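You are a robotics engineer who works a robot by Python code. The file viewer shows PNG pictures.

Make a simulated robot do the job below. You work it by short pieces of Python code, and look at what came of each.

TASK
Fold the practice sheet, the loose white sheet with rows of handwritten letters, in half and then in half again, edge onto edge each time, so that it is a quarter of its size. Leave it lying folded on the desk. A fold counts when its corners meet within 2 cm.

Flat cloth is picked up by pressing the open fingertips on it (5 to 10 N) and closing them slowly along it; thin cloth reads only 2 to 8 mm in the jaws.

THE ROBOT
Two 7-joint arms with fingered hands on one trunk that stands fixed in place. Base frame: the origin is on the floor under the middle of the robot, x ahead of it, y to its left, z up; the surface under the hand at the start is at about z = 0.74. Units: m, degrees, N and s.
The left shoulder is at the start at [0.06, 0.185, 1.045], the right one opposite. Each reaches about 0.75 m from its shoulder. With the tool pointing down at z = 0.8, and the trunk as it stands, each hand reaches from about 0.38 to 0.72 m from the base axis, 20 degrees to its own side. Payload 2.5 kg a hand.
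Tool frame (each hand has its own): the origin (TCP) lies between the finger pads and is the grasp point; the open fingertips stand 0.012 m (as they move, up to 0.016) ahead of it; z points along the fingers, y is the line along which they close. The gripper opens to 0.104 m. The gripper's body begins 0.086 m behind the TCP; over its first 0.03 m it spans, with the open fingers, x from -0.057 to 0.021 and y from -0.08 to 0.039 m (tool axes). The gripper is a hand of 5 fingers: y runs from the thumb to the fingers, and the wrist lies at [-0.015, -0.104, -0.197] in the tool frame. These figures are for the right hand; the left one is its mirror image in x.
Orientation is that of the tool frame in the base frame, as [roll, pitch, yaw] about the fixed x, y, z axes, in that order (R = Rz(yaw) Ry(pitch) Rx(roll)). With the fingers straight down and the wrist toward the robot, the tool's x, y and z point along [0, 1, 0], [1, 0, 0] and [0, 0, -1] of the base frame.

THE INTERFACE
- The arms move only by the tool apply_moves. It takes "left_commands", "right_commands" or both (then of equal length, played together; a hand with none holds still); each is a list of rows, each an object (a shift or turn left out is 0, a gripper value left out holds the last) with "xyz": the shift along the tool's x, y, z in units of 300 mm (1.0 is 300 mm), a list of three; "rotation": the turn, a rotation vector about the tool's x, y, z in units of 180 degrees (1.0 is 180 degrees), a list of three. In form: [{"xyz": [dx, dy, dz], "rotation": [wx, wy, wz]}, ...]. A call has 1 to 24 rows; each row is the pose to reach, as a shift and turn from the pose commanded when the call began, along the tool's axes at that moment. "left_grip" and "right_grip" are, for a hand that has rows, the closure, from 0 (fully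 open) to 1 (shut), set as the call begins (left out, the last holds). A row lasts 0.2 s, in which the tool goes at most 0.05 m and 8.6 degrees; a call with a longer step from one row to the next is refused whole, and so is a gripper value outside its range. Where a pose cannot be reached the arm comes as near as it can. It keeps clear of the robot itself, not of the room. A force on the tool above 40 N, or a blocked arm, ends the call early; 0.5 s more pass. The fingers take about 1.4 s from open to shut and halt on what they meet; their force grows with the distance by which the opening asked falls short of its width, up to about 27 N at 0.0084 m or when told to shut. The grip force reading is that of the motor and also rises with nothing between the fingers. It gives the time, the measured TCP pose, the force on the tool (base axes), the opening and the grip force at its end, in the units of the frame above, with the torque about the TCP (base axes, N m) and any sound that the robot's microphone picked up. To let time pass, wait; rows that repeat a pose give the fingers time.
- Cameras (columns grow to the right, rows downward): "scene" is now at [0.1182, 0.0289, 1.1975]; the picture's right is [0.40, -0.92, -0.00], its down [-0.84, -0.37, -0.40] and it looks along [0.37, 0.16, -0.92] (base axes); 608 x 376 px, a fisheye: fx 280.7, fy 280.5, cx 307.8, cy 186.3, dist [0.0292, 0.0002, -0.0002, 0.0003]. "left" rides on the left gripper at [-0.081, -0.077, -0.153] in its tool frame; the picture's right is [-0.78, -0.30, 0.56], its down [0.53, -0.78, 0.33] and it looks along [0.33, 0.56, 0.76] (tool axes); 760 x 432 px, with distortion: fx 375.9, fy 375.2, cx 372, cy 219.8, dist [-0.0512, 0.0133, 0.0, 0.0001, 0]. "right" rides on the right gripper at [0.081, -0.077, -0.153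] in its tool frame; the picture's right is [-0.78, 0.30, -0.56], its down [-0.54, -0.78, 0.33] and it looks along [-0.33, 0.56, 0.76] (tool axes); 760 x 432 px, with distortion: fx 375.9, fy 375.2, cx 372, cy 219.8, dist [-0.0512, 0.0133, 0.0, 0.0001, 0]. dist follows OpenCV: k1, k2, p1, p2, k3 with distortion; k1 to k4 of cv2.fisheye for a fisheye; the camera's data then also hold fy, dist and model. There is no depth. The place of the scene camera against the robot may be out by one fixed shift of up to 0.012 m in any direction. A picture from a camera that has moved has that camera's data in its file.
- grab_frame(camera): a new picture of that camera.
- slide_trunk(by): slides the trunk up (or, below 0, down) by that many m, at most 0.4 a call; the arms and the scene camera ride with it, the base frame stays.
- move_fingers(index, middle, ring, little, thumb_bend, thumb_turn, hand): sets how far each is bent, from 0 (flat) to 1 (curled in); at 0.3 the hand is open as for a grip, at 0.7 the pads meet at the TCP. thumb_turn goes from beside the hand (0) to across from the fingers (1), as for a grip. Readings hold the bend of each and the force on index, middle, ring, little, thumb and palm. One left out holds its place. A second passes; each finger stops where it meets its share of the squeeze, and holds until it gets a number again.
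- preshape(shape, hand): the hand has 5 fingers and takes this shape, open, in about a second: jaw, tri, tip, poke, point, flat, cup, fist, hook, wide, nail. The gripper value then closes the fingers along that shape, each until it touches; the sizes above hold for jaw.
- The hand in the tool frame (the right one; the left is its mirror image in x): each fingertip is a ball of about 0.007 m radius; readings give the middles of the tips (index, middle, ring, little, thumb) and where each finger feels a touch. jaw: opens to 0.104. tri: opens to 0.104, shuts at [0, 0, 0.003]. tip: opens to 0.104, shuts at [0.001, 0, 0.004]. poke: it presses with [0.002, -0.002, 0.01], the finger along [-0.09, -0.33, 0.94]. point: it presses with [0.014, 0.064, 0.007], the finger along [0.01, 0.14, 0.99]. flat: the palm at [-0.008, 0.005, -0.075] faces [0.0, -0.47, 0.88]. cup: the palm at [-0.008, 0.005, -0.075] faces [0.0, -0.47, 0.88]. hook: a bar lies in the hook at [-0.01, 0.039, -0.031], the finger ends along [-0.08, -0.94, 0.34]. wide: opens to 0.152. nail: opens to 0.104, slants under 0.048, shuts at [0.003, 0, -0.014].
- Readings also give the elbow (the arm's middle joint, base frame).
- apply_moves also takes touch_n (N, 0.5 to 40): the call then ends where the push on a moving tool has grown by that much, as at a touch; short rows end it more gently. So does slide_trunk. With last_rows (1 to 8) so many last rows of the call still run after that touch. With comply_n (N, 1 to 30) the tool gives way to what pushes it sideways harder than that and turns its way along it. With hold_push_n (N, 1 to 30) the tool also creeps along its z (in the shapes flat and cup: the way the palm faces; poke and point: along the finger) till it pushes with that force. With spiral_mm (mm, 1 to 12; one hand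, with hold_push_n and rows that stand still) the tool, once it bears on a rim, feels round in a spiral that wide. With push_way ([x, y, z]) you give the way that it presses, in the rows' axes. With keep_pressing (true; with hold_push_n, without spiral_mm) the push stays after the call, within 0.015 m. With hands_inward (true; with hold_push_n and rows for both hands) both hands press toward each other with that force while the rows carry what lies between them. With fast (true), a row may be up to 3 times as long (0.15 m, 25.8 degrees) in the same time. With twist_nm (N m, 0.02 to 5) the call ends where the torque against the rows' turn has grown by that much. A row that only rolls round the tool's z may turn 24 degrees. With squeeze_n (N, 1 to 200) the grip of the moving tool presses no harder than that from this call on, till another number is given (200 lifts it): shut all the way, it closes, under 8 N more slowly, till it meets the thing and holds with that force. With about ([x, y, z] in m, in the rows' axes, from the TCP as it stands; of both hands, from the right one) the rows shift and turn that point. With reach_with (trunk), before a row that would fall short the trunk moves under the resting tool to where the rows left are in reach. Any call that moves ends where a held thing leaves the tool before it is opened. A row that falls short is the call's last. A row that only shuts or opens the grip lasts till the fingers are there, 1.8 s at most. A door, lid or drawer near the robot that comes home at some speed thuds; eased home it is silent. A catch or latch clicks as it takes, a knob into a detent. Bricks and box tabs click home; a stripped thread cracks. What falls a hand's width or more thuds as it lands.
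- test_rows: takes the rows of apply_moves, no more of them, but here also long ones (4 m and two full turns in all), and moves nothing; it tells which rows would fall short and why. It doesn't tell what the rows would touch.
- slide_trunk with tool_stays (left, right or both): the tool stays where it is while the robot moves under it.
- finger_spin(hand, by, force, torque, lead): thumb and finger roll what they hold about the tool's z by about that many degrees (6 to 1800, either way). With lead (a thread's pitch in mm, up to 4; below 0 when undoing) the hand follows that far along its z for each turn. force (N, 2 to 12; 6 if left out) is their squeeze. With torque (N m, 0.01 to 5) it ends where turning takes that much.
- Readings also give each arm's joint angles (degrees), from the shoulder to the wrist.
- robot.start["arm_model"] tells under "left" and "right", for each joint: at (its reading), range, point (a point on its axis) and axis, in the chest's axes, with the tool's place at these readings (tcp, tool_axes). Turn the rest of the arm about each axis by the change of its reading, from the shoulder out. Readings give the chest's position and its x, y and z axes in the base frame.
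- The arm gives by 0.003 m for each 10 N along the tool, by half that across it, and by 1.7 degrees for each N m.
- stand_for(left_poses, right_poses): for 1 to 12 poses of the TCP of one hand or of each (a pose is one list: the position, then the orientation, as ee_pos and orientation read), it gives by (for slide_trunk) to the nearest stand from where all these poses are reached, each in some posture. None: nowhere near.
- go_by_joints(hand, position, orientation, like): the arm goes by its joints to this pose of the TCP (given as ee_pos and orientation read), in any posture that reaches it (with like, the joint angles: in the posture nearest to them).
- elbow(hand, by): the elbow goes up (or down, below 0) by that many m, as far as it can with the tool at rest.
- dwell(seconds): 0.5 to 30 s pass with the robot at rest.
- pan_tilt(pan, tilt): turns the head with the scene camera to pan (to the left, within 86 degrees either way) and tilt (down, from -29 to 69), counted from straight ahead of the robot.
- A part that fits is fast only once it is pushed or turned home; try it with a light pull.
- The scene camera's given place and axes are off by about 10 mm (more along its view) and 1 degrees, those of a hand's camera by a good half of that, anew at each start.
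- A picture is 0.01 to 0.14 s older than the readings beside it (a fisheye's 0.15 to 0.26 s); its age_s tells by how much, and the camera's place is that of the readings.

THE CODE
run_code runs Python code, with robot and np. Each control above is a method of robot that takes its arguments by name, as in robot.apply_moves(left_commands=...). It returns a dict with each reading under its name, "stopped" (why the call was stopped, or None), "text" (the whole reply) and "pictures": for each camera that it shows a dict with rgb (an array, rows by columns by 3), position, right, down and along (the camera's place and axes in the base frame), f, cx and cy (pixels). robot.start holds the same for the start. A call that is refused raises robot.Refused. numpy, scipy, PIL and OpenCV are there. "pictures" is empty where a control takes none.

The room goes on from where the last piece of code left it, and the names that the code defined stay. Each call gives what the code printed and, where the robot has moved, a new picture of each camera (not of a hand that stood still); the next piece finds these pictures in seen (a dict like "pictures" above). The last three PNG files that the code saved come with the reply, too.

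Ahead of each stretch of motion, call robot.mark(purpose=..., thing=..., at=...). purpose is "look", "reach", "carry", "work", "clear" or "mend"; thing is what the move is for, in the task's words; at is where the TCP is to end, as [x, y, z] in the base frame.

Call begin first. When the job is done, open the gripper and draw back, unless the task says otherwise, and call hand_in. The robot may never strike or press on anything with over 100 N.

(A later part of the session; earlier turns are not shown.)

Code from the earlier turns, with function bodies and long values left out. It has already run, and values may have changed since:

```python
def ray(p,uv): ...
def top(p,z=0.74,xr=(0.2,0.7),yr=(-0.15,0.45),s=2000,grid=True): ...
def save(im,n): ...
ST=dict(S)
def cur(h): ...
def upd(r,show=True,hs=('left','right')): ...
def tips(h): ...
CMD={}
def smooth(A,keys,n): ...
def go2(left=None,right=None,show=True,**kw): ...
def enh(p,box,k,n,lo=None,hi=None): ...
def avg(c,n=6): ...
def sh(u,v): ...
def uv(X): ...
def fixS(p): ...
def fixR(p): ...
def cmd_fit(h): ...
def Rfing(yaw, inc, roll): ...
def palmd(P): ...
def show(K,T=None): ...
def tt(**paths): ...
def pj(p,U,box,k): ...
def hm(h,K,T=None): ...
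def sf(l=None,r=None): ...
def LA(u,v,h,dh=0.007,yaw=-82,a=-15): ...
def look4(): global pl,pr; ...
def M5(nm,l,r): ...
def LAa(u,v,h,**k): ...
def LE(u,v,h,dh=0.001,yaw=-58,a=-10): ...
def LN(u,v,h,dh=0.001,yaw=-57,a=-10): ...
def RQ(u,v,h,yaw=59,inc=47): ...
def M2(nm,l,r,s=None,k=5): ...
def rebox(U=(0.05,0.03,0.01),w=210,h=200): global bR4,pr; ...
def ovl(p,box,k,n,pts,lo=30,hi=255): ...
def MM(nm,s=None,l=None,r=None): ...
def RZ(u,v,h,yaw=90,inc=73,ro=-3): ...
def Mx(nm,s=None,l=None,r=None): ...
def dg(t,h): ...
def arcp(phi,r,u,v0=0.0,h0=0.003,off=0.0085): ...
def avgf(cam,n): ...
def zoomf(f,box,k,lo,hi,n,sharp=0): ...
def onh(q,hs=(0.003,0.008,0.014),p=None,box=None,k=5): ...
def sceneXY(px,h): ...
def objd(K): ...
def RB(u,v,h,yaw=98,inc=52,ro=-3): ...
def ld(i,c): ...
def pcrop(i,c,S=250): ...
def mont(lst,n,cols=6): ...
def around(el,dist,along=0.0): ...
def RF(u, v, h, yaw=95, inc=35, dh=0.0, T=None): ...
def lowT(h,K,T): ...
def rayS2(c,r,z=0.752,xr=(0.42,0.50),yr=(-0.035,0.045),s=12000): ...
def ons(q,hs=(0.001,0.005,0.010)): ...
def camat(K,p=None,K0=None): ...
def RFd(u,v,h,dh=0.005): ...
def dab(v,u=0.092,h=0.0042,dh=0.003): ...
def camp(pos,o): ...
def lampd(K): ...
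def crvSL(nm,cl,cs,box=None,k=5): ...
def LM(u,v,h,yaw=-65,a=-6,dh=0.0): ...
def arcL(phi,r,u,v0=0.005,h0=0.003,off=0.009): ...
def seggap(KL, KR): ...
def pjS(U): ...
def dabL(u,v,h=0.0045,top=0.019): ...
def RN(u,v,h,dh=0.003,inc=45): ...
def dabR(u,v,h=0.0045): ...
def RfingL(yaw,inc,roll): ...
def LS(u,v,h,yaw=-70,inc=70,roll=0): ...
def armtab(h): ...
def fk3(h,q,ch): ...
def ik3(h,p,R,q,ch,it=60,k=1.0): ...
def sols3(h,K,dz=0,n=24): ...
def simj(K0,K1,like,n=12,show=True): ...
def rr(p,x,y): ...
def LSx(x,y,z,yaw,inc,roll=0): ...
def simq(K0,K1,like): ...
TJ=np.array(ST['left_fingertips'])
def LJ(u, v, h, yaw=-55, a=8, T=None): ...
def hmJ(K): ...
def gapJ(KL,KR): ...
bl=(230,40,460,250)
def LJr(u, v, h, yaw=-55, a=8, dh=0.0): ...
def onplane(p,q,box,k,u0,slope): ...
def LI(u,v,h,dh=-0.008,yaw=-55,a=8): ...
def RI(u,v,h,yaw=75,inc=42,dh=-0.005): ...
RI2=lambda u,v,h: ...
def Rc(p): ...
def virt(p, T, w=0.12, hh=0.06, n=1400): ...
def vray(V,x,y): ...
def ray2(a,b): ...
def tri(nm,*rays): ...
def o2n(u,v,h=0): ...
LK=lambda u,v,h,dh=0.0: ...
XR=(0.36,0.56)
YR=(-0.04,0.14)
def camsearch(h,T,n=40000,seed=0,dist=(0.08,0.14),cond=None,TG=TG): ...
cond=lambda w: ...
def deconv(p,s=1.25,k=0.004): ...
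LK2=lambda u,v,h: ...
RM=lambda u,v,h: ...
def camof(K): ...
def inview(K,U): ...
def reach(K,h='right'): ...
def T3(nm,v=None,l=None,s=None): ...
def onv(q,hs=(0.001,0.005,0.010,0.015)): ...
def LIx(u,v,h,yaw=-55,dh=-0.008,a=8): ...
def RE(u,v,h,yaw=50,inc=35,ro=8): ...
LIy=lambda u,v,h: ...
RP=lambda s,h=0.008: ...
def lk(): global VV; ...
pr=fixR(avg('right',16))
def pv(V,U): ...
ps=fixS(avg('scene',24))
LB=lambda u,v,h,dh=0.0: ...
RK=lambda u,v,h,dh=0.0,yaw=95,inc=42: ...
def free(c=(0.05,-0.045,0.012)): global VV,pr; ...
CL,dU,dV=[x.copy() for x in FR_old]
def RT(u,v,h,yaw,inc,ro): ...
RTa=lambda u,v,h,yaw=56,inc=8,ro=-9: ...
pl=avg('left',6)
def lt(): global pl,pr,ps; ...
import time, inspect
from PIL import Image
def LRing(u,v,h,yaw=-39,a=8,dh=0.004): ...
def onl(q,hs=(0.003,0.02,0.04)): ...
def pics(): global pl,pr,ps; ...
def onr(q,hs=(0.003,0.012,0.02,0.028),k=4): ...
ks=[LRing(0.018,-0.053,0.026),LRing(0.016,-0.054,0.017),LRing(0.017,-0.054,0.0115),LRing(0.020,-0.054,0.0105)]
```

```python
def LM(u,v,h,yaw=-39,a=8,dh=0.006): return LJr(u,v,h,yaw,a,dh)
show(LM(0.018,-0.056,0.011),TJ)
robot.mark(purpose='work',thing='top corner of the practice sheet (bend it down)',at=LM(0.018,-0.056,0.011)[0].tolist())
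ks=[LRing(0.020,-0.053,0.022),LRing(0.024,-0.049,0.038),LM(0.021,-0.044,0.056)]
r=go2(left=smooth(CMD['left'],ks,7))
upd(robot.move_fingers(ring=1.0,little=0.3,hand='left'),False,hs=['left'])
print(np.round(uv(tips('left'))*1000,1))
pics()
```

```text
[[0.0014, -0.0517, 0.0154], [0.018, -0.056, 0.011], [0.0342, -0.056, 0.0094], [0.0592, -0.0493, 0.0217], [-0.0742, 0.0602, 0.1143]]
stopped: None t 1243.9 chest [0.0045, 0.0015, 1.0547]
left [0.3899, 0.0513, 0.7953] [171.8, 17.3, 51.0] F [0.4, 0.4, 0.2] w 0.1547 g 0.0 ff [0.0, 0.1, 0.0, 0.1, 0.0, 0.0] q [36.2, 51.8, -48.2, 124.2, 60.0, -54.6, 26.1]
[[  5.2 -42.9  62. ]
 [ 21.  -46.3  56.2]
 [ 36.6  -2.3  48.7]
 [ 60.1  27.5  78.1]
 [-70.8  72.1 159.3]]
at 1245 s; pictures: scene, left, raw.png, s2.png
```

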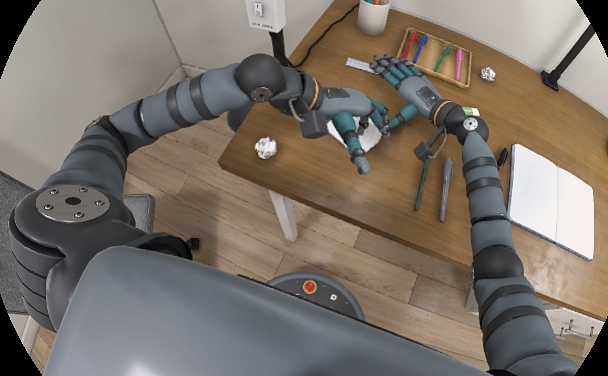

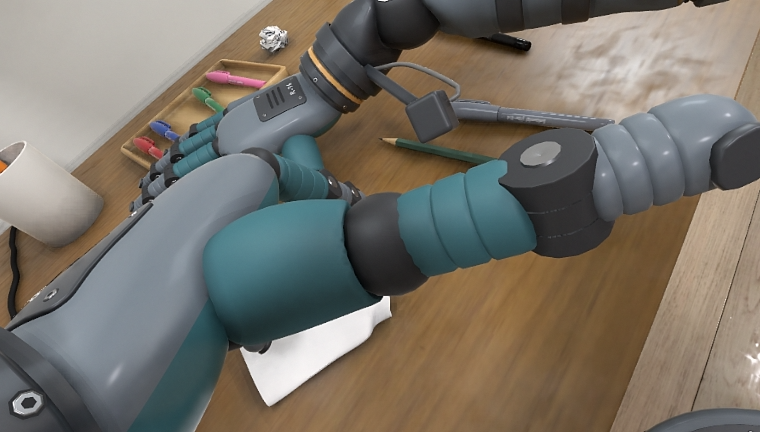

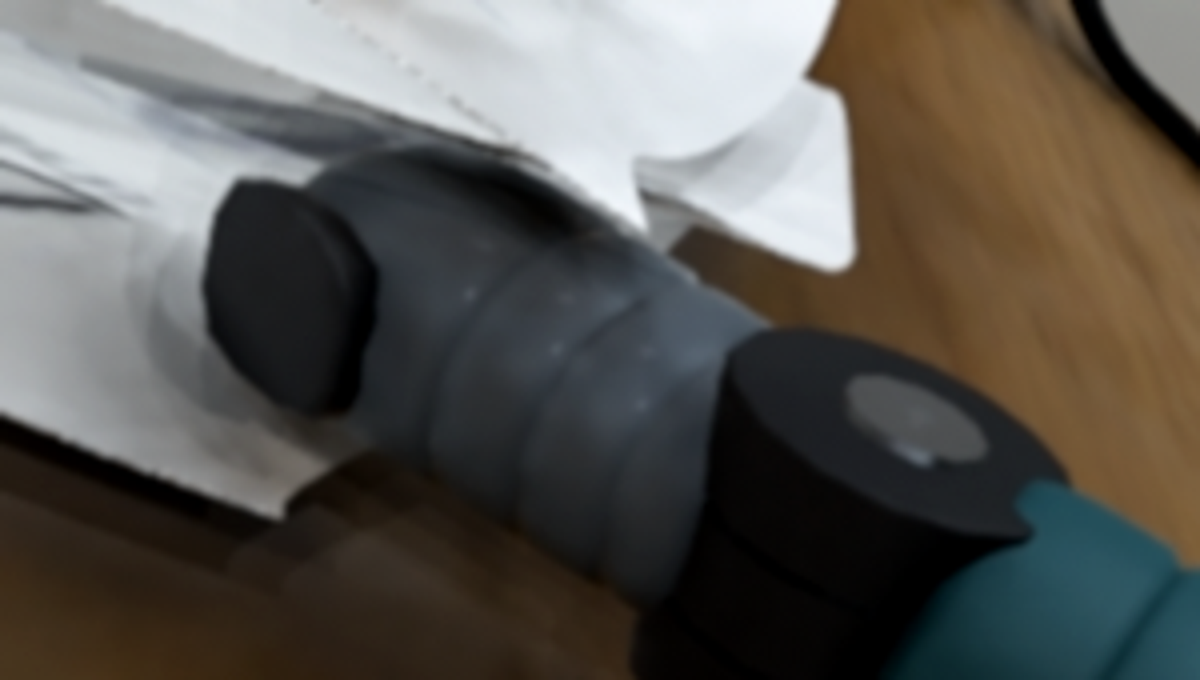

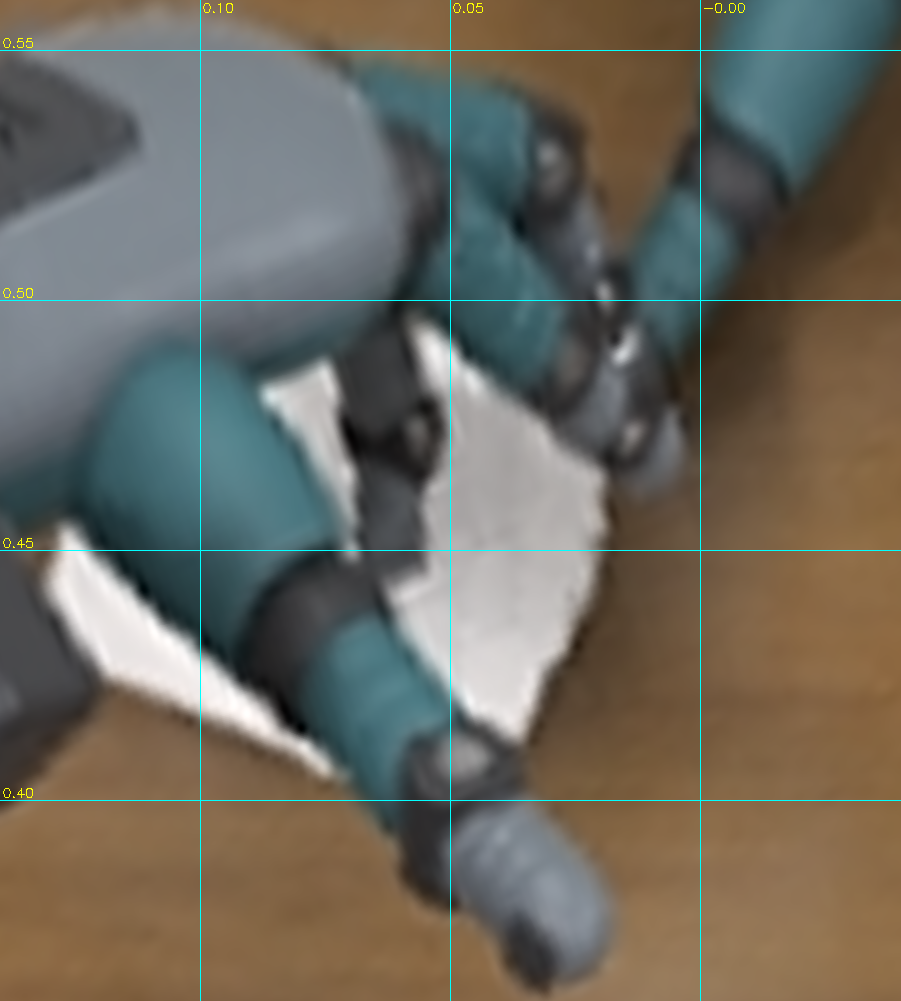

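```python
upd(robot.dwell(seconds=0.6),False)
print(ST['left_bend'],ST['left_finger forces']); print(np.round(uv(tips('left'))*1000,1))
pics()
for q in[(280,518),(0,415),(375,452),(645,232),(635,158),(845,270),(835,90),(130,0)]: print(q,onr(q))
for q in[(270,406),(240,348),(390,317),(389,296),(372,325)]: print(q,onl(q,(0.003,0.01,0.02,0.03)))
print(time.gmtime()[3:6])
```

```text
[0.31, 0.3, 0.75, 0.76, 0.0, 0.06] [0.1, 0.0, 0.0, 0.0, 0.0, 0.1]
[[  5.3 -42.9  62. ]
 [ 21.2 -46.3  56.2]
 [ 36.6  19.   56.5]
 [ 58.5  15.4  70.1]
 [-70.7  72.1 159.3]]
(280, 518) [[26, -58, 3], [15, -63, 12], [5, -68, 20], [-5, -72, 28]]
(0, 415) [[19, -51, 3], [9, -57, 12], [0, -63, 20], [-9, -68, 28]]
(375, 452) [[35, -56, 3], [22, -61, 12], [11, -66, 20], [-1, -71, 28]]
(645, 232) [[80, -43, 3], [59, -50, 12], [41, -57, 20], [22, -64, 28]]
(635, 158) [[89, -35, 3], [67, -44, 12], [47, -52, 20], [27, -60, 28]]
(845, 270) [[107, -48, 3], [82, -54, 12], [59, -61, 20], [36, -67, 28]]
(835, 90) [[148, -23, 3], [115, -35, 12], [86, -44, 20], [57, -54, 28]]
(130, 0) [[51, -26, 3], [35, -36, 12], [21, -46, 20], [7, -55, 28]]
(270, 406) [[102, 31, 3], [97, 34, 10], [91, 38, 20], [85, 41, 30]]
(240, 348) [[124, -14, 3], [119, -10, 10], [112, -4, 20], [105, 2, 30]]
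(390, 317) [[16, 2, 3], [14, 6, 10], [12, 11, 20], [10, 16, 30]]
(389, 296) [[13, -12, 3], [12, -8, 10], [10, -2, 20], [8, 4, 30]]
(372, 325) [[28, 3, 3], [26, 7, 10], [24, 12, 20], [21, 17, 30]]
(19, 55, 7)
at 1246 s; pictures: scene, raw.png, s2.png
```

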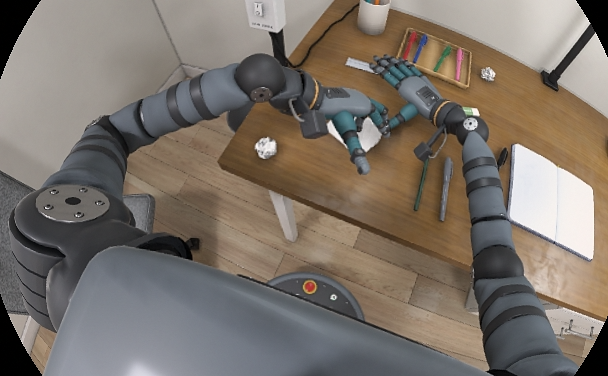

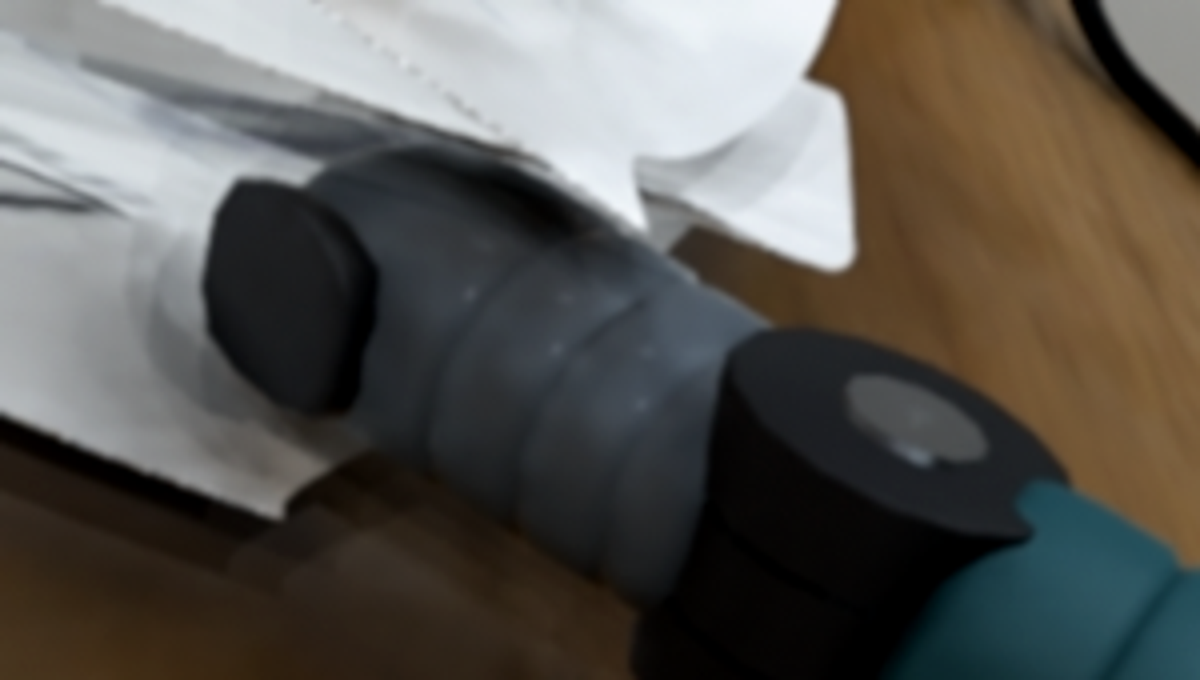

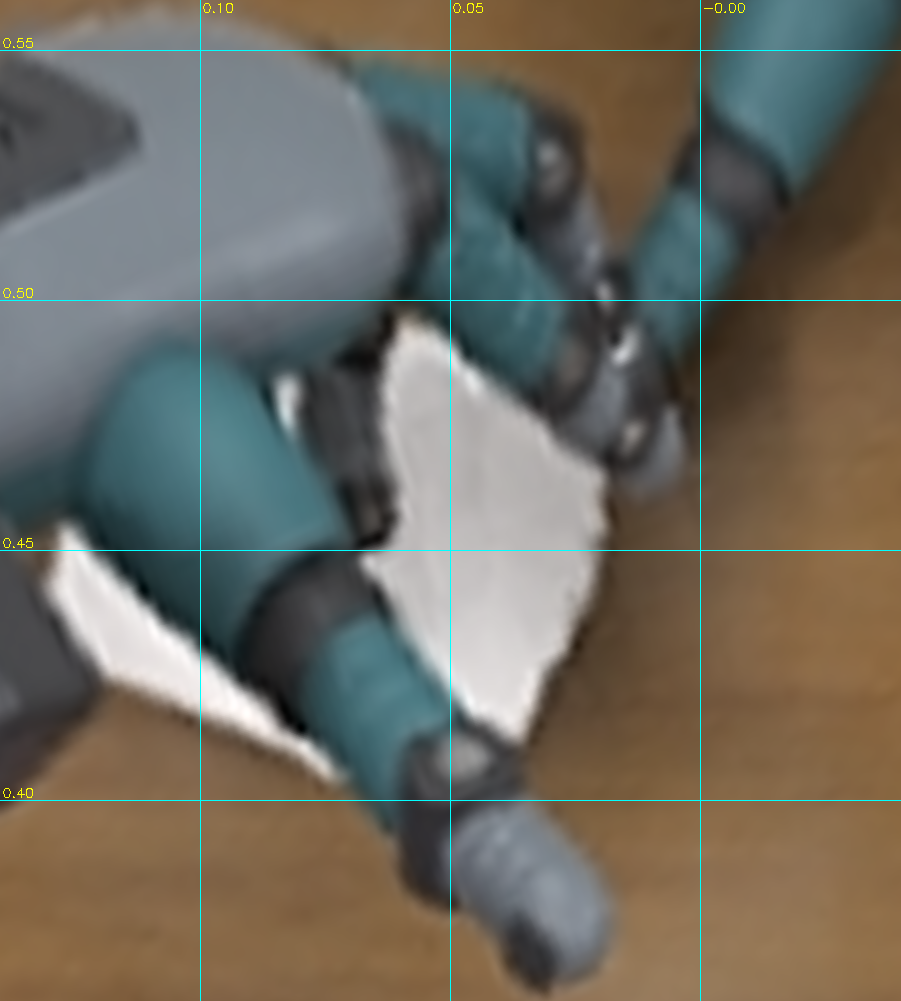

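```python
Kv=RT(-0.070,-0.115,0.075,78,32,-3)
PR=smooth(CMD['right'],[RTa(0.028,-0.075,0.0135),RTa(0.027,-0.095,0.018),RT(0.012,-0.112,0.038,58,15,-9),Kv],16)
KL=LK2(0.070,0.045,0.055)
PL=smooth(CMD['left'],[LM(0.035,-0.02,0.066),KL],10); PL=PL+[PL[-1]]*6
print(min(gapJ(a,b) for a,b in zip(PL,PR)),round(min(float(np.min(palmd(k))) for k in PL),3),round(min(float(lampd(k)) for k in PL),3),reach(Kv),reach(KL,'left'))
robot.mark(purpose='clear',thing='practice sheet',at=Kv[0].tolist())
r=go2(left=PL,right=PR)
upd(robot.move_fingers(ring=0.3,little=0.3,hand='left'),False,hs=['left'])
free(c=(0.05,-0.035,0.012)); print(ST['left_bend'])
```

```text
0.0382 0.087 0.094 ok ok
stopped: None t 1249.5 chest [0.0043, 0.0016, 1.0547]
left [0.3521, 0.1449, 0.7916] [171.9, 7.0, 51.3] F [-0.4, 0.2, -0.2] w 0.1547 g 0.1 ff [0.1, 0.0, 0.0, 0.0, 0.1, 0.1] q [24.2, 78.2, -43.1, 135.3, 61.4, -39.9, 20.9]
right [0.5579, -0.0674, 0.7411] [174.2, 2.7, 169.4] F [0.1, -0.2, 0.8] w 0.1487 g 0.0 ff [0.1, 0.0, 0.0, 0.0, 0.0, 0.0] q [57.0, 16.3, -39.3, 48.9, -101.3, 73.5, 111.1]
(138, 0, 358, 170)
R [[0.12, -0.1495, 0.0317]] L [[0.0528, 0.0459, 0.0577], [0.0694, 0.0427, 0.0548]]
[0.31, 0.3, 0.85, 0.3, 0.0, 0.06]
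at 1251 s; pictures: scene, right, left, v.png, s2.png, l2.png
```

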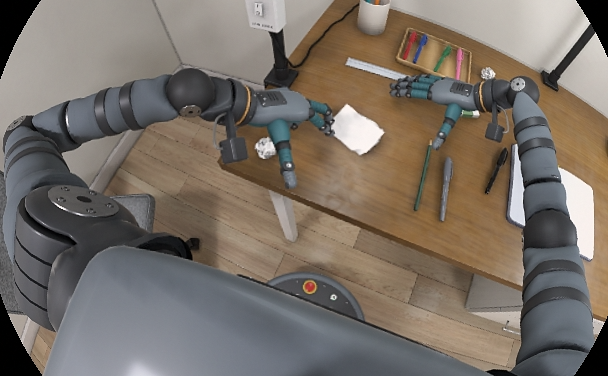

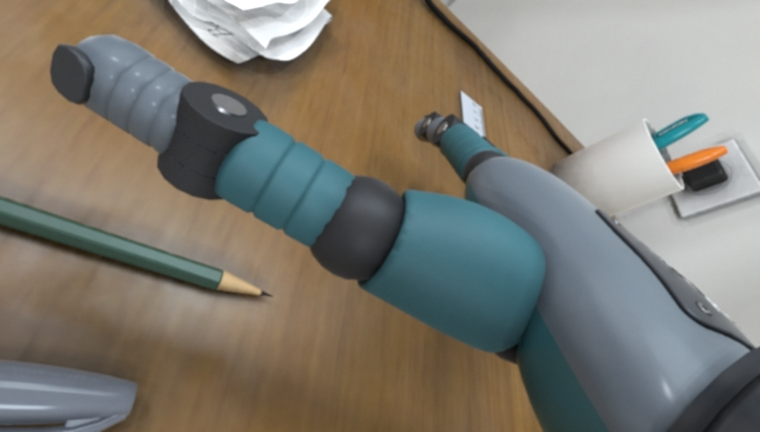

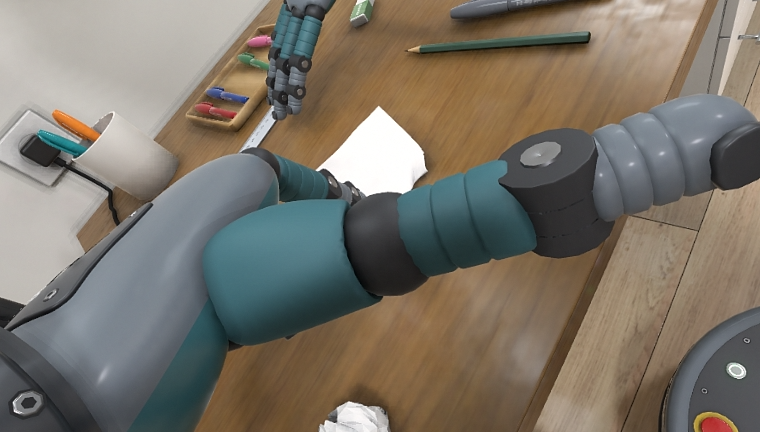

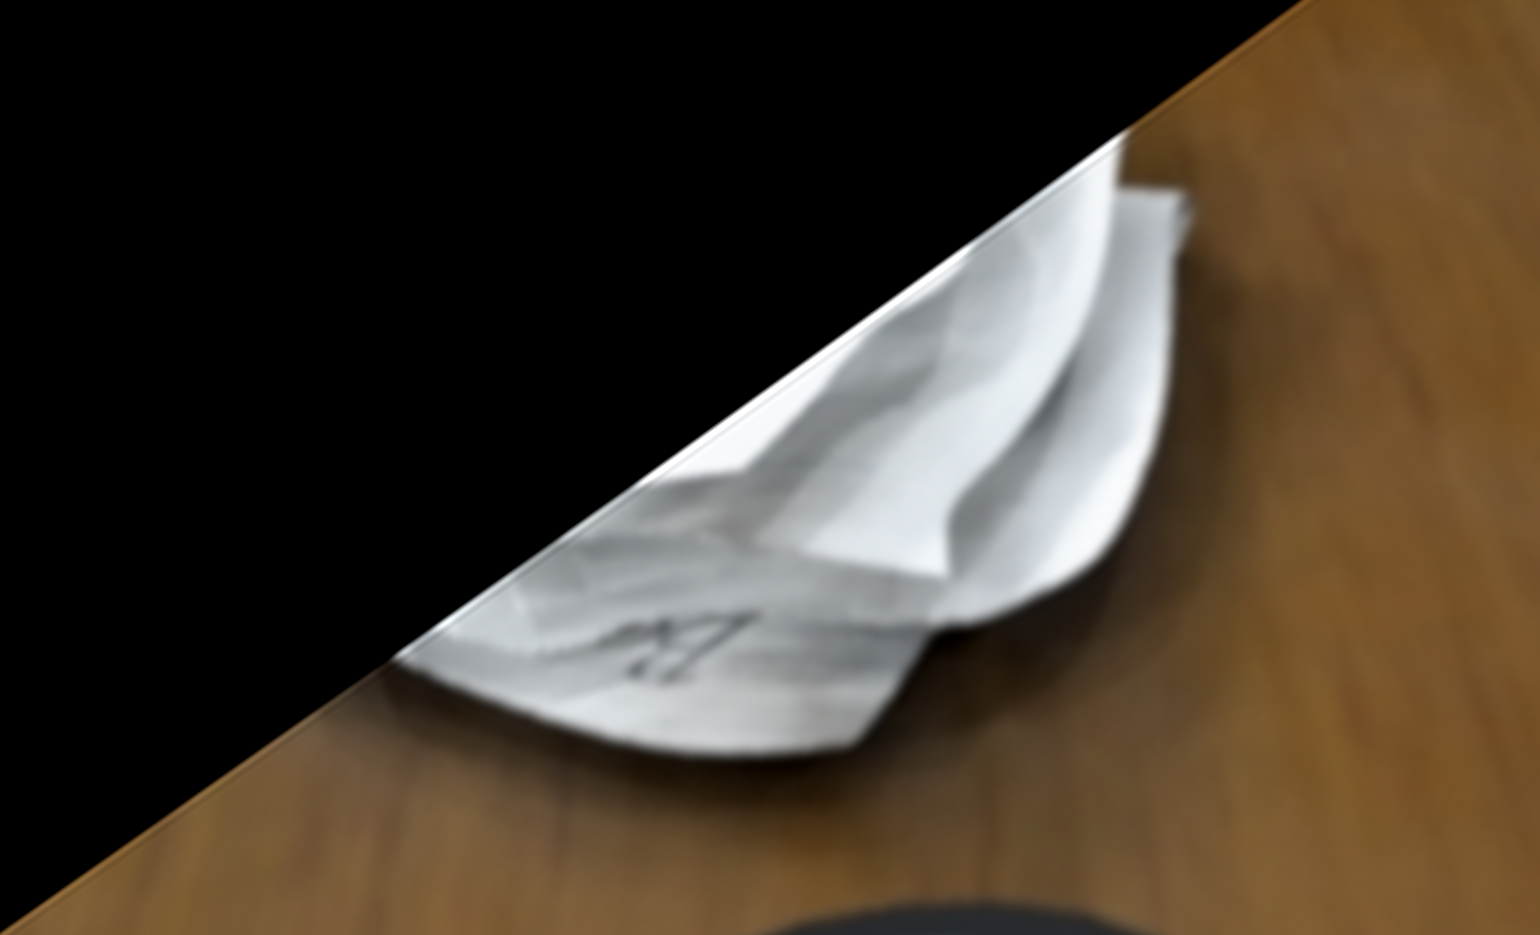

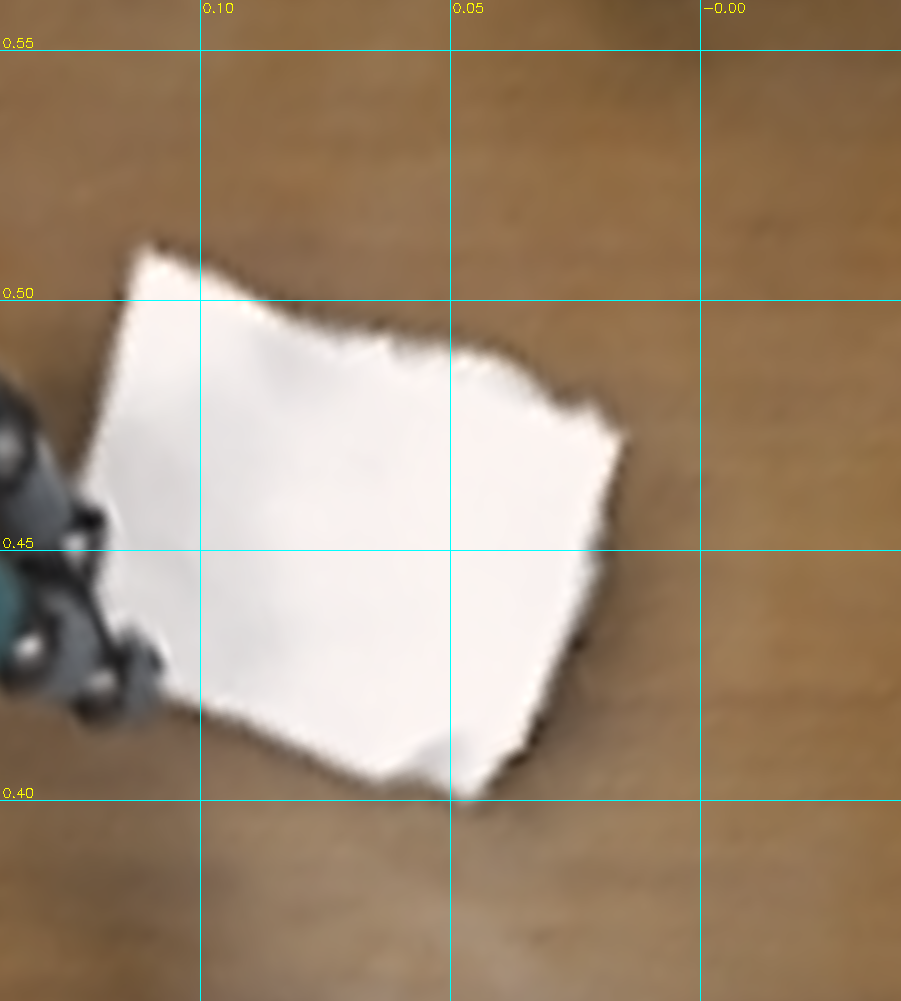

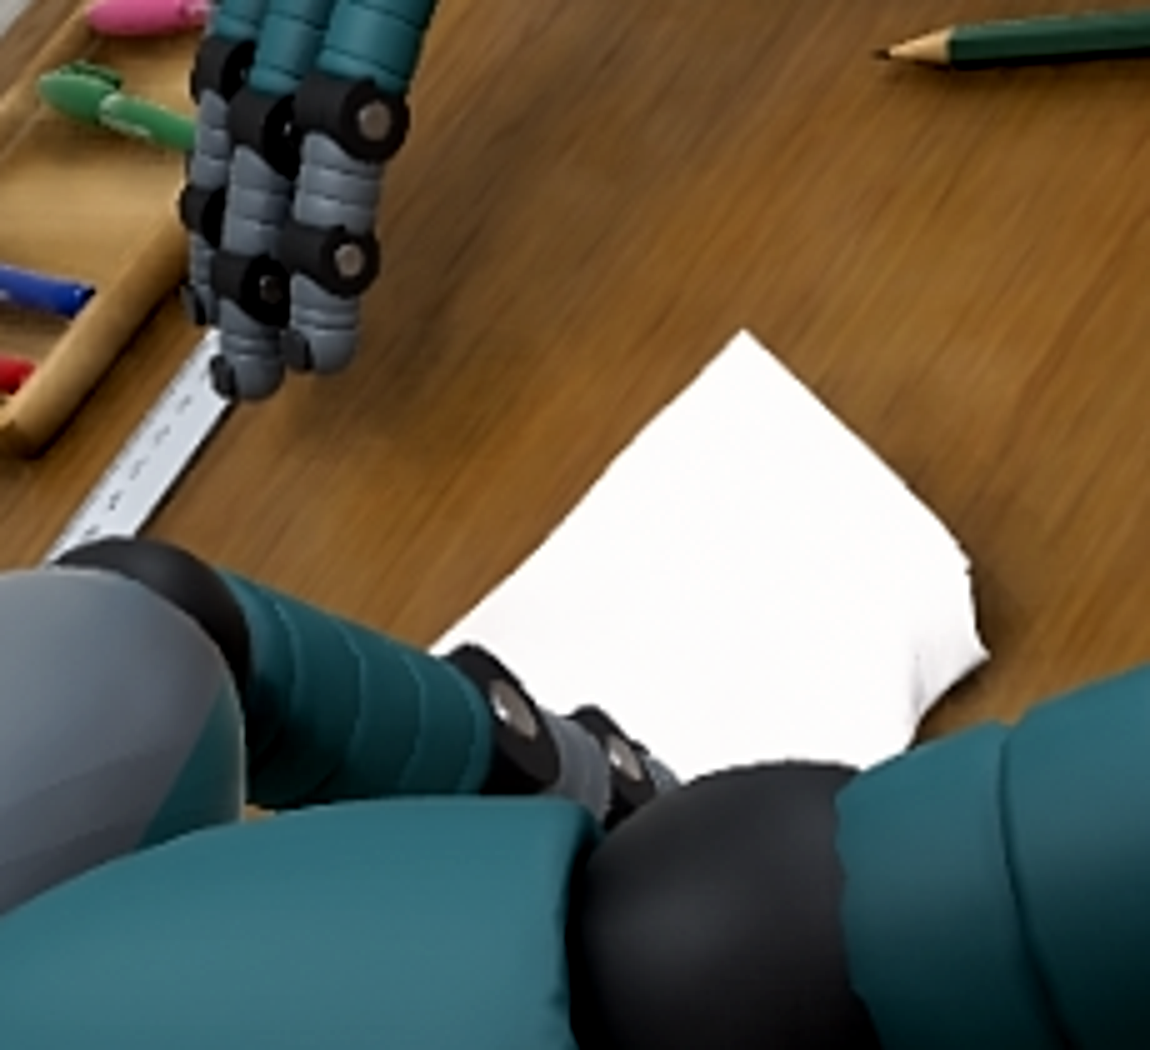

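```python
T3('LR v+l',v=(745,472),l=(743,328)); T3('LR v+s',v=(745,472),s=(625,435)); T3('LR l+s',l=(743,328),s=(625,435))
T3('UR',v=(948,577),s=(590,405))
T3('N1',v=(1100,558),s=(495,350))
print('LL',onv((855,745))); print('UR',onv((948,577),(0.008,0.012,0.016,0.02))); print('N2',onv((975,625))); print('N1',onv((1100,558))); print('CL',onv((1190,200)))
print('spine end',ons((470,800)),ons((370,780)),'CR',ons((142,243),(0.01,0.02,0.03)),ons((160,690)))
print(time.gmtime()[3:6])
```

```text
LR v+l [21.5, -58.1, 37.3] [1.7, 1.7]
LR v+s [21.2, -55.8, 34.2] [0.9, 0.9]
LR l+s [20.1, -52.9, 40.3] [2.5, 2.5]
UR [36.4, -64.3, 20.3] [0.7, 0.7]
N1 [60.4, -65.1, 10.9] [1.2, 1.2]
LL [[35, -57, 1], [31, -60, 5], [26, -64, 10], [21, -68, 15]]
UR [[51, -54, 8], [47, -58, 12], [42, -61, 16], [38, -64, 20]]
N2 [[55, -55, 1], [50, -58, 5], [45, -62, 10], [39, -66, 15]]
N1 [[71, -58, 1], [66, -61, 5], [60, -65, 10], [54, -68, 15]]
CL [[138, -26, 1], [131, -29, 5], [123, -34, 10], [114, -39, 15]]
spine end [[13, 1, 1], [11, 3, 5], [9, 5, 10]] [[31, 11, 1], [29, 13, 5], [27, 15, 10]] CR [[129, -38, 10], [123, -33, 20], [116, -27, 30]] [[75, 24, 1], [73, 26, 5], [70, 28, 10]]
(19, 56, 20)
at 1251 s; pictures: none, as the robot has not moved
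```

```python
FR_prev=(CL.copy(),dU.copy(),dV.copy())
Pv=sh(0.014,0.003); a=np.radians(19); Rz2=np.array([[np.cos(a),-np.sin(a)],[np.sin(a),np.cos(a)]])
dU=Rz2@dU; dV=Rz2@dV; CL=Pv-0.014*dU-(0.003-0.148)*dV
print(np.round(uv(np.r_[sh(0.05,-0.03),0.74]),4))
T3('LR',v=(745,472),l=(743,328)); T3('UR',v=(948,577),s=(590,405)); T3('N1',v=(1100,558),s=(495,350))
print('LL',onv((855,745)),'CL',onv((1190,200)),'spine',ons((470,800)),ons((370,780)),ons((160,690)))
def sray(q,h):
    d=np.ravel(ray(ps,np.array(q,float))); o=np.array(ps['position'],float); return o+d*(0.74+h-o[2])/d[2]
CUP=sray((371,24),0.0); print('cup',CUP.round(3))
p,R=cur('right'); TH=np.array(ST['right_fingertips'])[4]; print(TH)
def RTh(u,v,h,yaw=68,inc=8,ro=-9):
    R=Rfing(yaw,inc,ro); return (np.r_[sh(u,v),0.74+h]-R@TH,R)
for yaw in(56,66,76):
    K=RTh(0.033,-0.052,0.018,yaw); A,ra=hm('right',K)
    print(yaw,reach(K),objd(K),'cup',round(float((np.linalg.norm(A[:,:2]-CUP[:2],axis=1)-ra).min()-0.04),3),'low',round(float((A[:,2]-ra).min()-0.74),3))
for yaw in(-20,-30):
    K=LJr(0.062,0.015,0.009,yaw,8,0.0); print(yaw,reach(K,'left'),np.min(palmd(K)).round(3),lampd(K)); show(K,TJ)
    K=LIx(0.005,-0.058,0.010,yaw,0.003); print(yaw,reach(K,'left'),np.min(palmd(K)).round(3),lampd(K)); show(K,TJ)
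print(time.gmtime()[3:6])
```

```text
[[ 0.05 -0.03  0.  ]]
LR [1.2, -57.2, 37.3] [1.7, 1.7]
UR [13.2, -67.9, 20.3] [0.7, 0.7]
N1 [35.7, -76.5, 10.9] [1.2, 1.2]
LL [[14, -61, 1], [9, -62, 5], [4, -64, 10], [-2, -66, 15]] CL [[122, -64, 1], [114, -66, 5], [105, -68, 10], [95, -69, 15]] spine [[12, 2, 1], [11, 4, 5], [10, 7, 10]] [[33, 5, 1], [32, 7, 5], [30, 10, 10]] [[79, 3, 1], [77, 5, 5], [75, 8, 10]]
cup [0.84  0.148 0.74 ]
[ 0.1084 -0.0252 -0.0796]
56 ok {'eraser': 0.085, 'ball2': 0.222, 'tray1': 0.045, 'tray2': 0.072, 'tray3': 0.11} cup 0.153 low 0.009
66 ok {'eraser': 0.083, 'ball2': 0.221, 'tray1': 0.059, 'tray2': 0.08, 'tray3': 0.109} cup 0.151 low 0.009
76 rt: row 1 (row 1: the arm is stretched; short by 0.014 m and 2.0 degrees; the last po {'eraser': 0.071, 'ball2': 0.202, 'tray1': 0.07, 'tray2': 0.078, 'tray3': 0.103} cup 0.153 low 0.009
-20 ok 0.052 0.123
[[0.0449, 0.0193, 0.0104], [0.062, 0.015, 0.009], [0.0782, 0.015, 0.0104], [0.1006, 0.0217, 0.027], [-0.0473, 0.131, 0.0942]]
-20 ok 0.092 0.154
[[0.005, -0.058, 0.01], [0.0219, -0.0623, 0.0071], [0.0381, -0.0623, 0.007], [0.062, -0.0556, 0.0215], [-0.0793, 0.0538, 0.1017]]
-30 ok 0.047 0.124
[[0.0459, 0.0222, 0.0104], [0.062, 0.015, 0.009], [0.0779, 0.0122, 0.0104], [0.1012, 0.0149, 0.027], [-0.0255, 0.1482, 0.0942]]
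-30 ok 0.089 0.133
[[0.005, -0.058, 0.01], [0.0209, -0.0652, 0.0071], [0.0369, -0.0679, 0.007], [0.0615, -0.0655, 0.0215], [-0.0586, 0.0668, 0.1017]]
(19, 58, 29)
at 1251 s; pictures: scene
```

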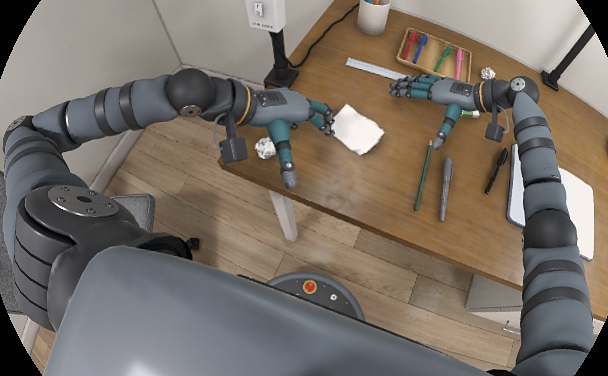

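```python
KL=LJr(0.052,0.010,0.0095,-20,8,0.0)
PL=smooth(CMD['left'],[LJr(0.056,0.018,0.035,-24,8,0.0),KL],12)
K1=RTh(0.031,-0.083,0.022,66)
PR=smooth(CMD['right'],[RTh(-0.02,-0.108,0.045,70,18,-7),K1],12)
print(min(gapJ(a,b) for a,b in zip(PL,PR)),round(min(float(np.min(palmd(k))) for k in PL),3),[round(float((hm('right',k)[0][:,2]-hm('right',k)[1]).min()-0.74),3) for k in PR])
robot.mark(purpose='reach',thing='gap under the top layer of the practice sheet',at=K1[0].tolist())
r=go2(left=PL,right=PR)
print(ST['left_bend'],np.round(uv(tips('left'))*1000,1).tolist(),np.round(uv(tips('right')[4])*1000,1))
pics(); enh(pl,bl,5,'l2.png',40,255)
```

```text
0.084 0.059 [0.023, 0.026, 0.028, 0.031, 0.034, 0.036, 0.036, 0.03, 0.025, 0.02, 0.016, 0.013]
stopped: None t 1252.6 chest [0.0045, 0.0017, 1.0547]
left [0.3419, 0.1185, 0.7867] [171.7, 6.7, 61.3] F [-0.6, -0.2, 0.1] w 0.1547 g 0.0 ff [0.0, 0.0, 0.0, 0.0, 0.0, 0.0] q [19.6, 69.2, -42.4, 143.0, 36.8, -53.6, 44.8]
right [0.6104, -0.0243, 0.7343] [163.8, 6.0, 163.9] F [0.3, -0.5, 0.5] w 0.1487 g 0.1 ff [0.1, 0.0, 0.1, 0.0, 0.1, 0.1] q [68.3, 1.5, -32.2, 10.4, -93.5, 62.5, 86.5]
[0.31, 0.3, 0.55, 0.29, 0.0, 0.06] [[45.7, 28.1, 52.9], [61.6, 22.3, 50.2], [81.5, 51.6, 56.6], [101.9, 25.0, 68.0], [-28.5, 155.7, 134.7]] [[ -35.7 -106.7   52. ]]
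at 1253 s; pictures: scene, right, left, raw.png, s2.png, l2.png
```

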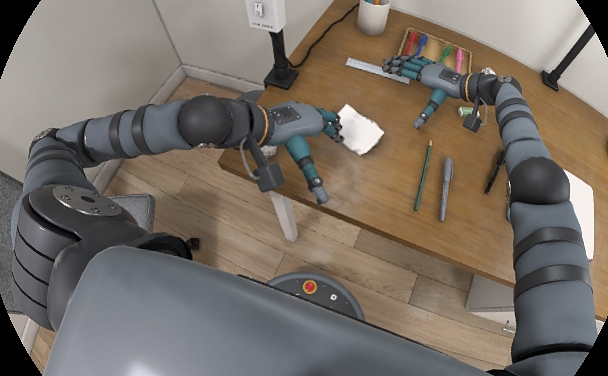

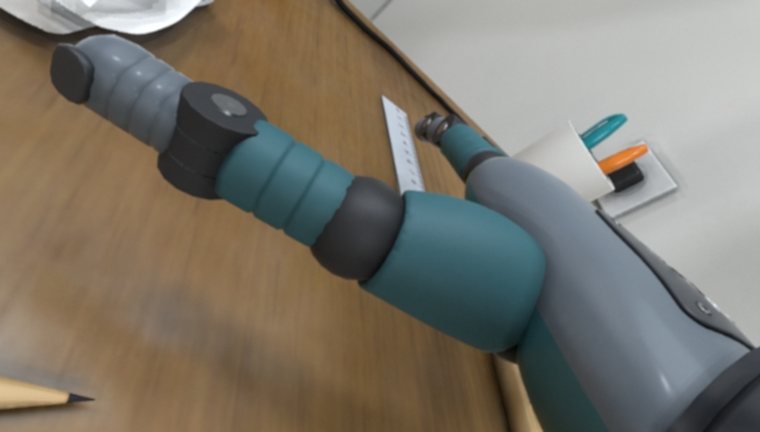

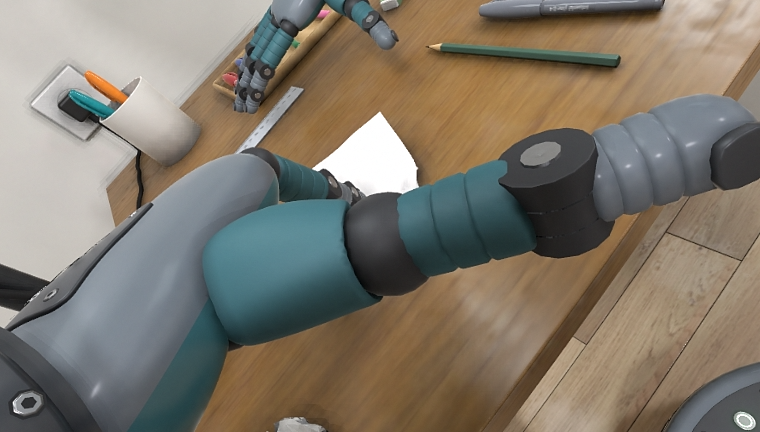

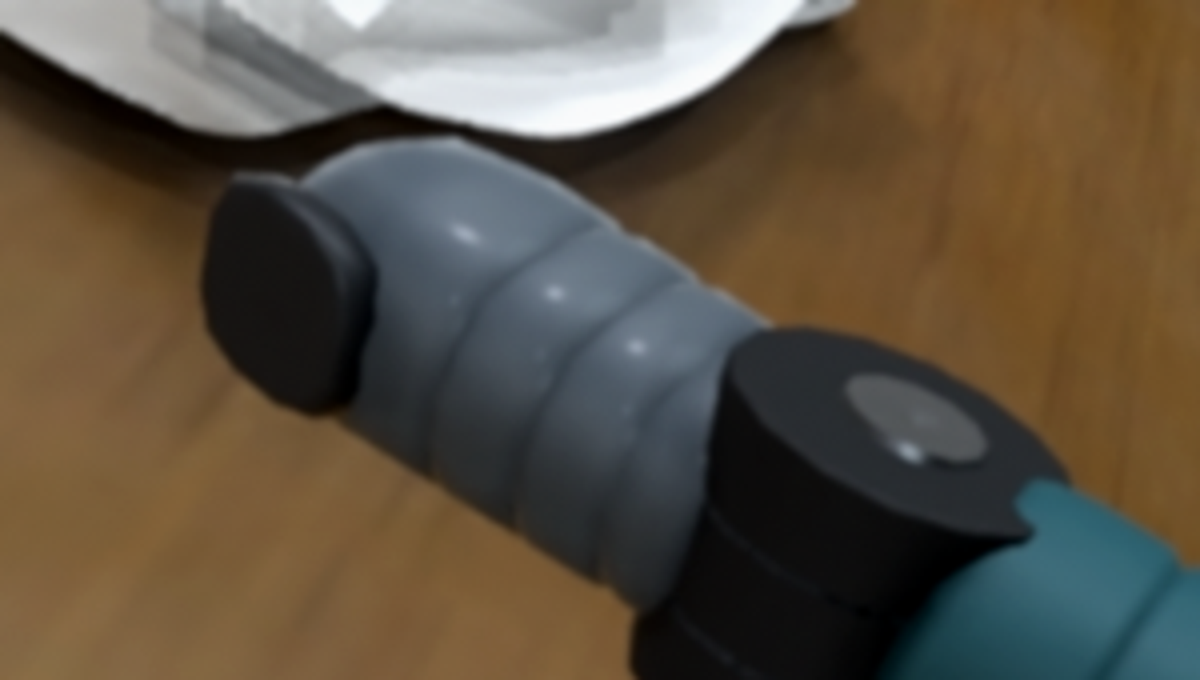

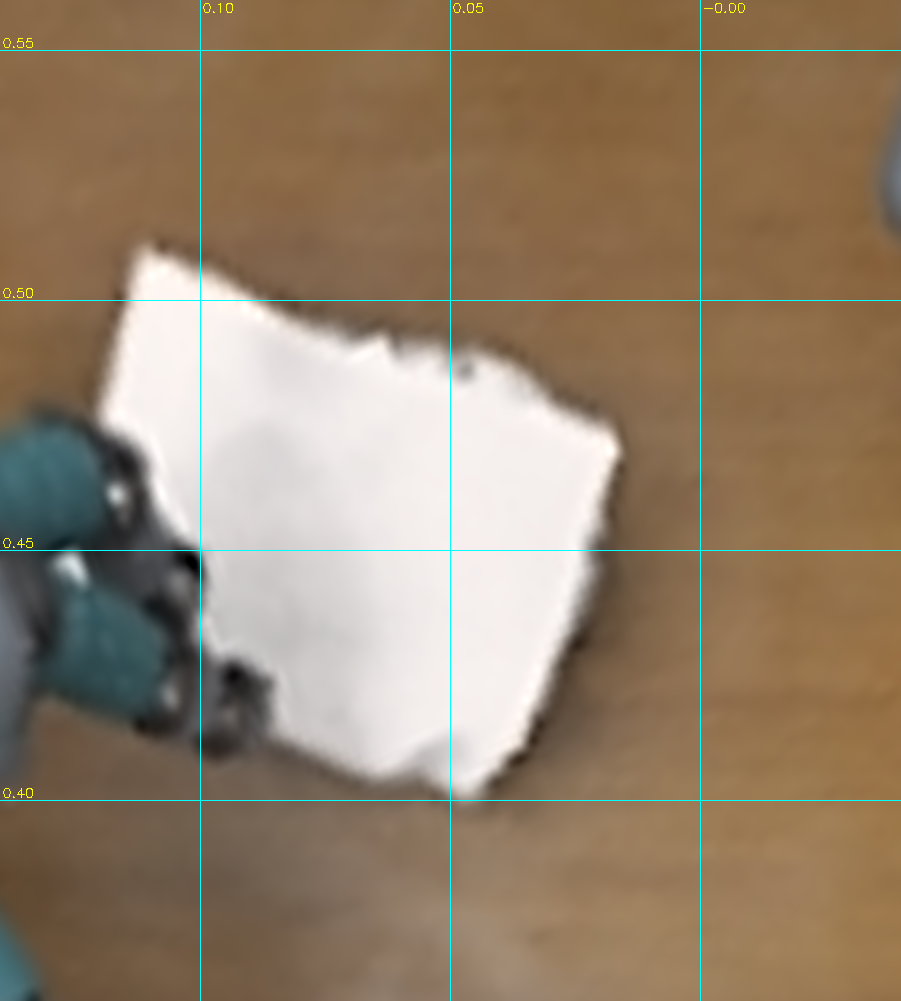

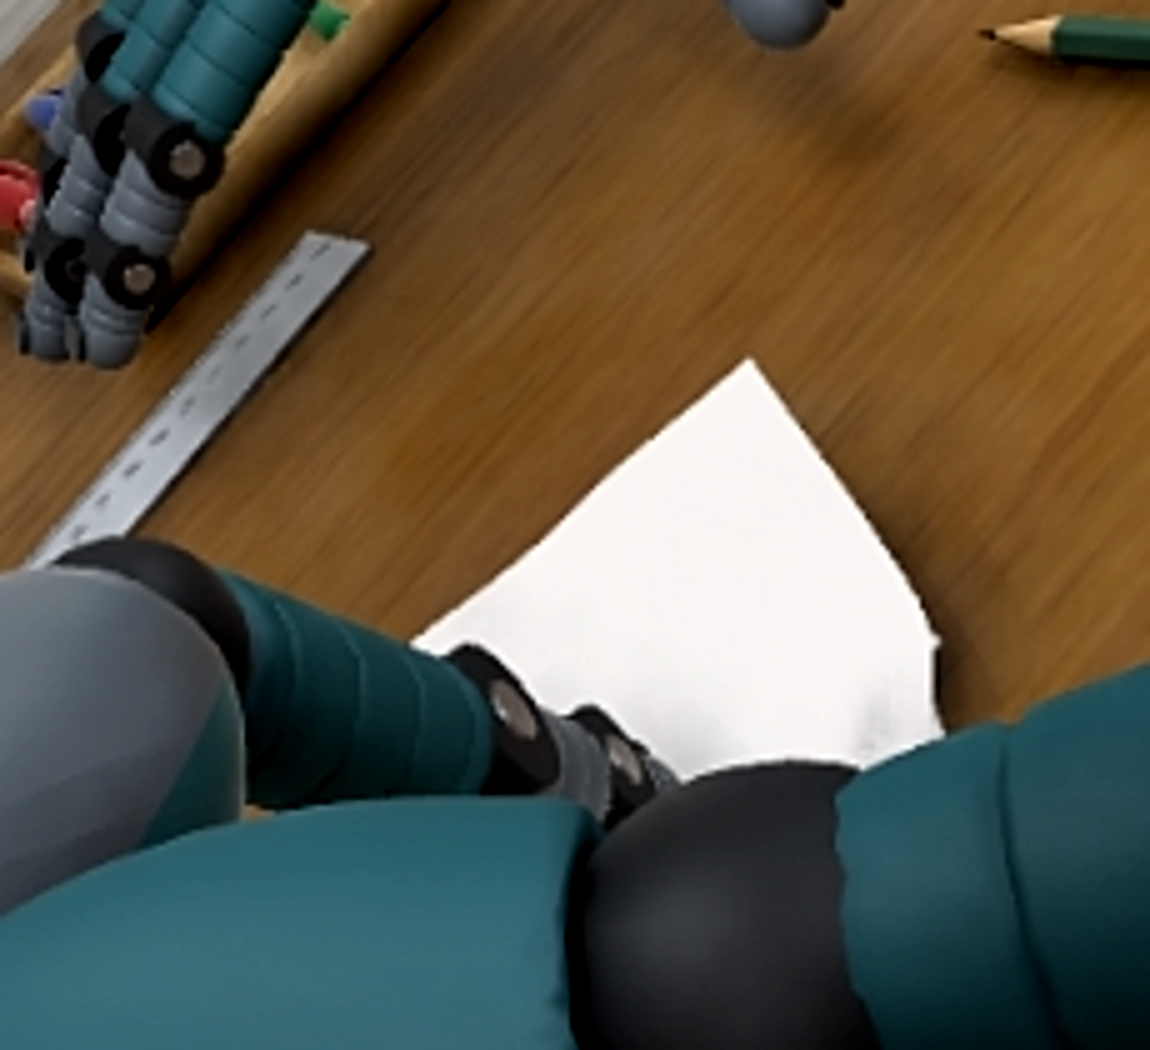

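```python
print(ST['text'][:300])
cmd_fit('left');cmd_fit('right')
K1=RTh(0.031,-0.083,0.022,60)
PR=smooth(CMD['right'],[RTh(-0.005,-0.098,0.036,62,12,-8),K1],9)
PL=smooth(CMD['left'],[LJr(0.055,0.016,0.028,-22,8,0.0),KL],9)
t=tt(left=PL,right=PR); print(t[:200]); print([min(objd(k).values()) for k in PR])
if t.startswith('every'):
    r=go2(left=PL,right=PR)
    print(ST['left_bend'],np.round(uv(tips('left'))*1000,1).tolist(),np.round(uv(tips('right')[4])*1000,1))
    pics(); enh(pl,bl,5,'l2.png',40,255)
```

```text
clock: 0.0
left_ee_pos: [0.3649, 0.2585, 0.9588]
left_orientation: [-179.9, 0.1, 90.1]
left_wrist_force: [-0.1, -0.3, -0.6]
left_wrist_torque: [-0.01, -0.02, 0.0]
left_width: 0.1034
left_grip_force: 0.1
left_shape: jaw
left_bend: [0.3, 0.3, 0.3, 0.3, 0.3, 0.97]
left_finger forces: [0.1, 0.1, 0.1, 0.
every row is in reach
[0.033, 0.032, 0.032, 0.031, 0.032, 0.033, 0.032, 0.031, 0.031]
stopped: None t 1255.3 chest [0.0032, 0.0014, 1.0557]
left [0.349, 0.0939, 0.7466] [171.2, 7.3, 70.2] F [-0.5, -0.7, -0.3] w 0.1547 g 0.1 ff [0.0, 0.1, 0.1, 0.1, 0.1, 0.0] q [14.9, 55.5, -48.2, 139.5, 16.0, -62.6, 54.2]
right [0.6212, 0.0338, 0.7224] [150.3, 9.8, 151.4] F [0.1, 0.0, -0.3] w 0.1487 g 0.0 ff [0.1, 0.1, 0.0, 0.0, 0.0, 0.0] q [50.0, 1.9, -27.6, 35.8, -93.1, 44.1, 92.6]
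[0.31, 0.3, 0.3, 0.29, 0.0, 0.06] [[34.1, 11.5, 13.4], [50.7, 8.2, 10.5], [67.4, 9.8, 12.4], [90.2, 17.3, 27.8], [-58.3, 126.7, 95.1]] [[ 33.3 -83.6  19.8]]
at 1255 s; pictures: scene, right, left, raw.png, s2.png, l2.png
```

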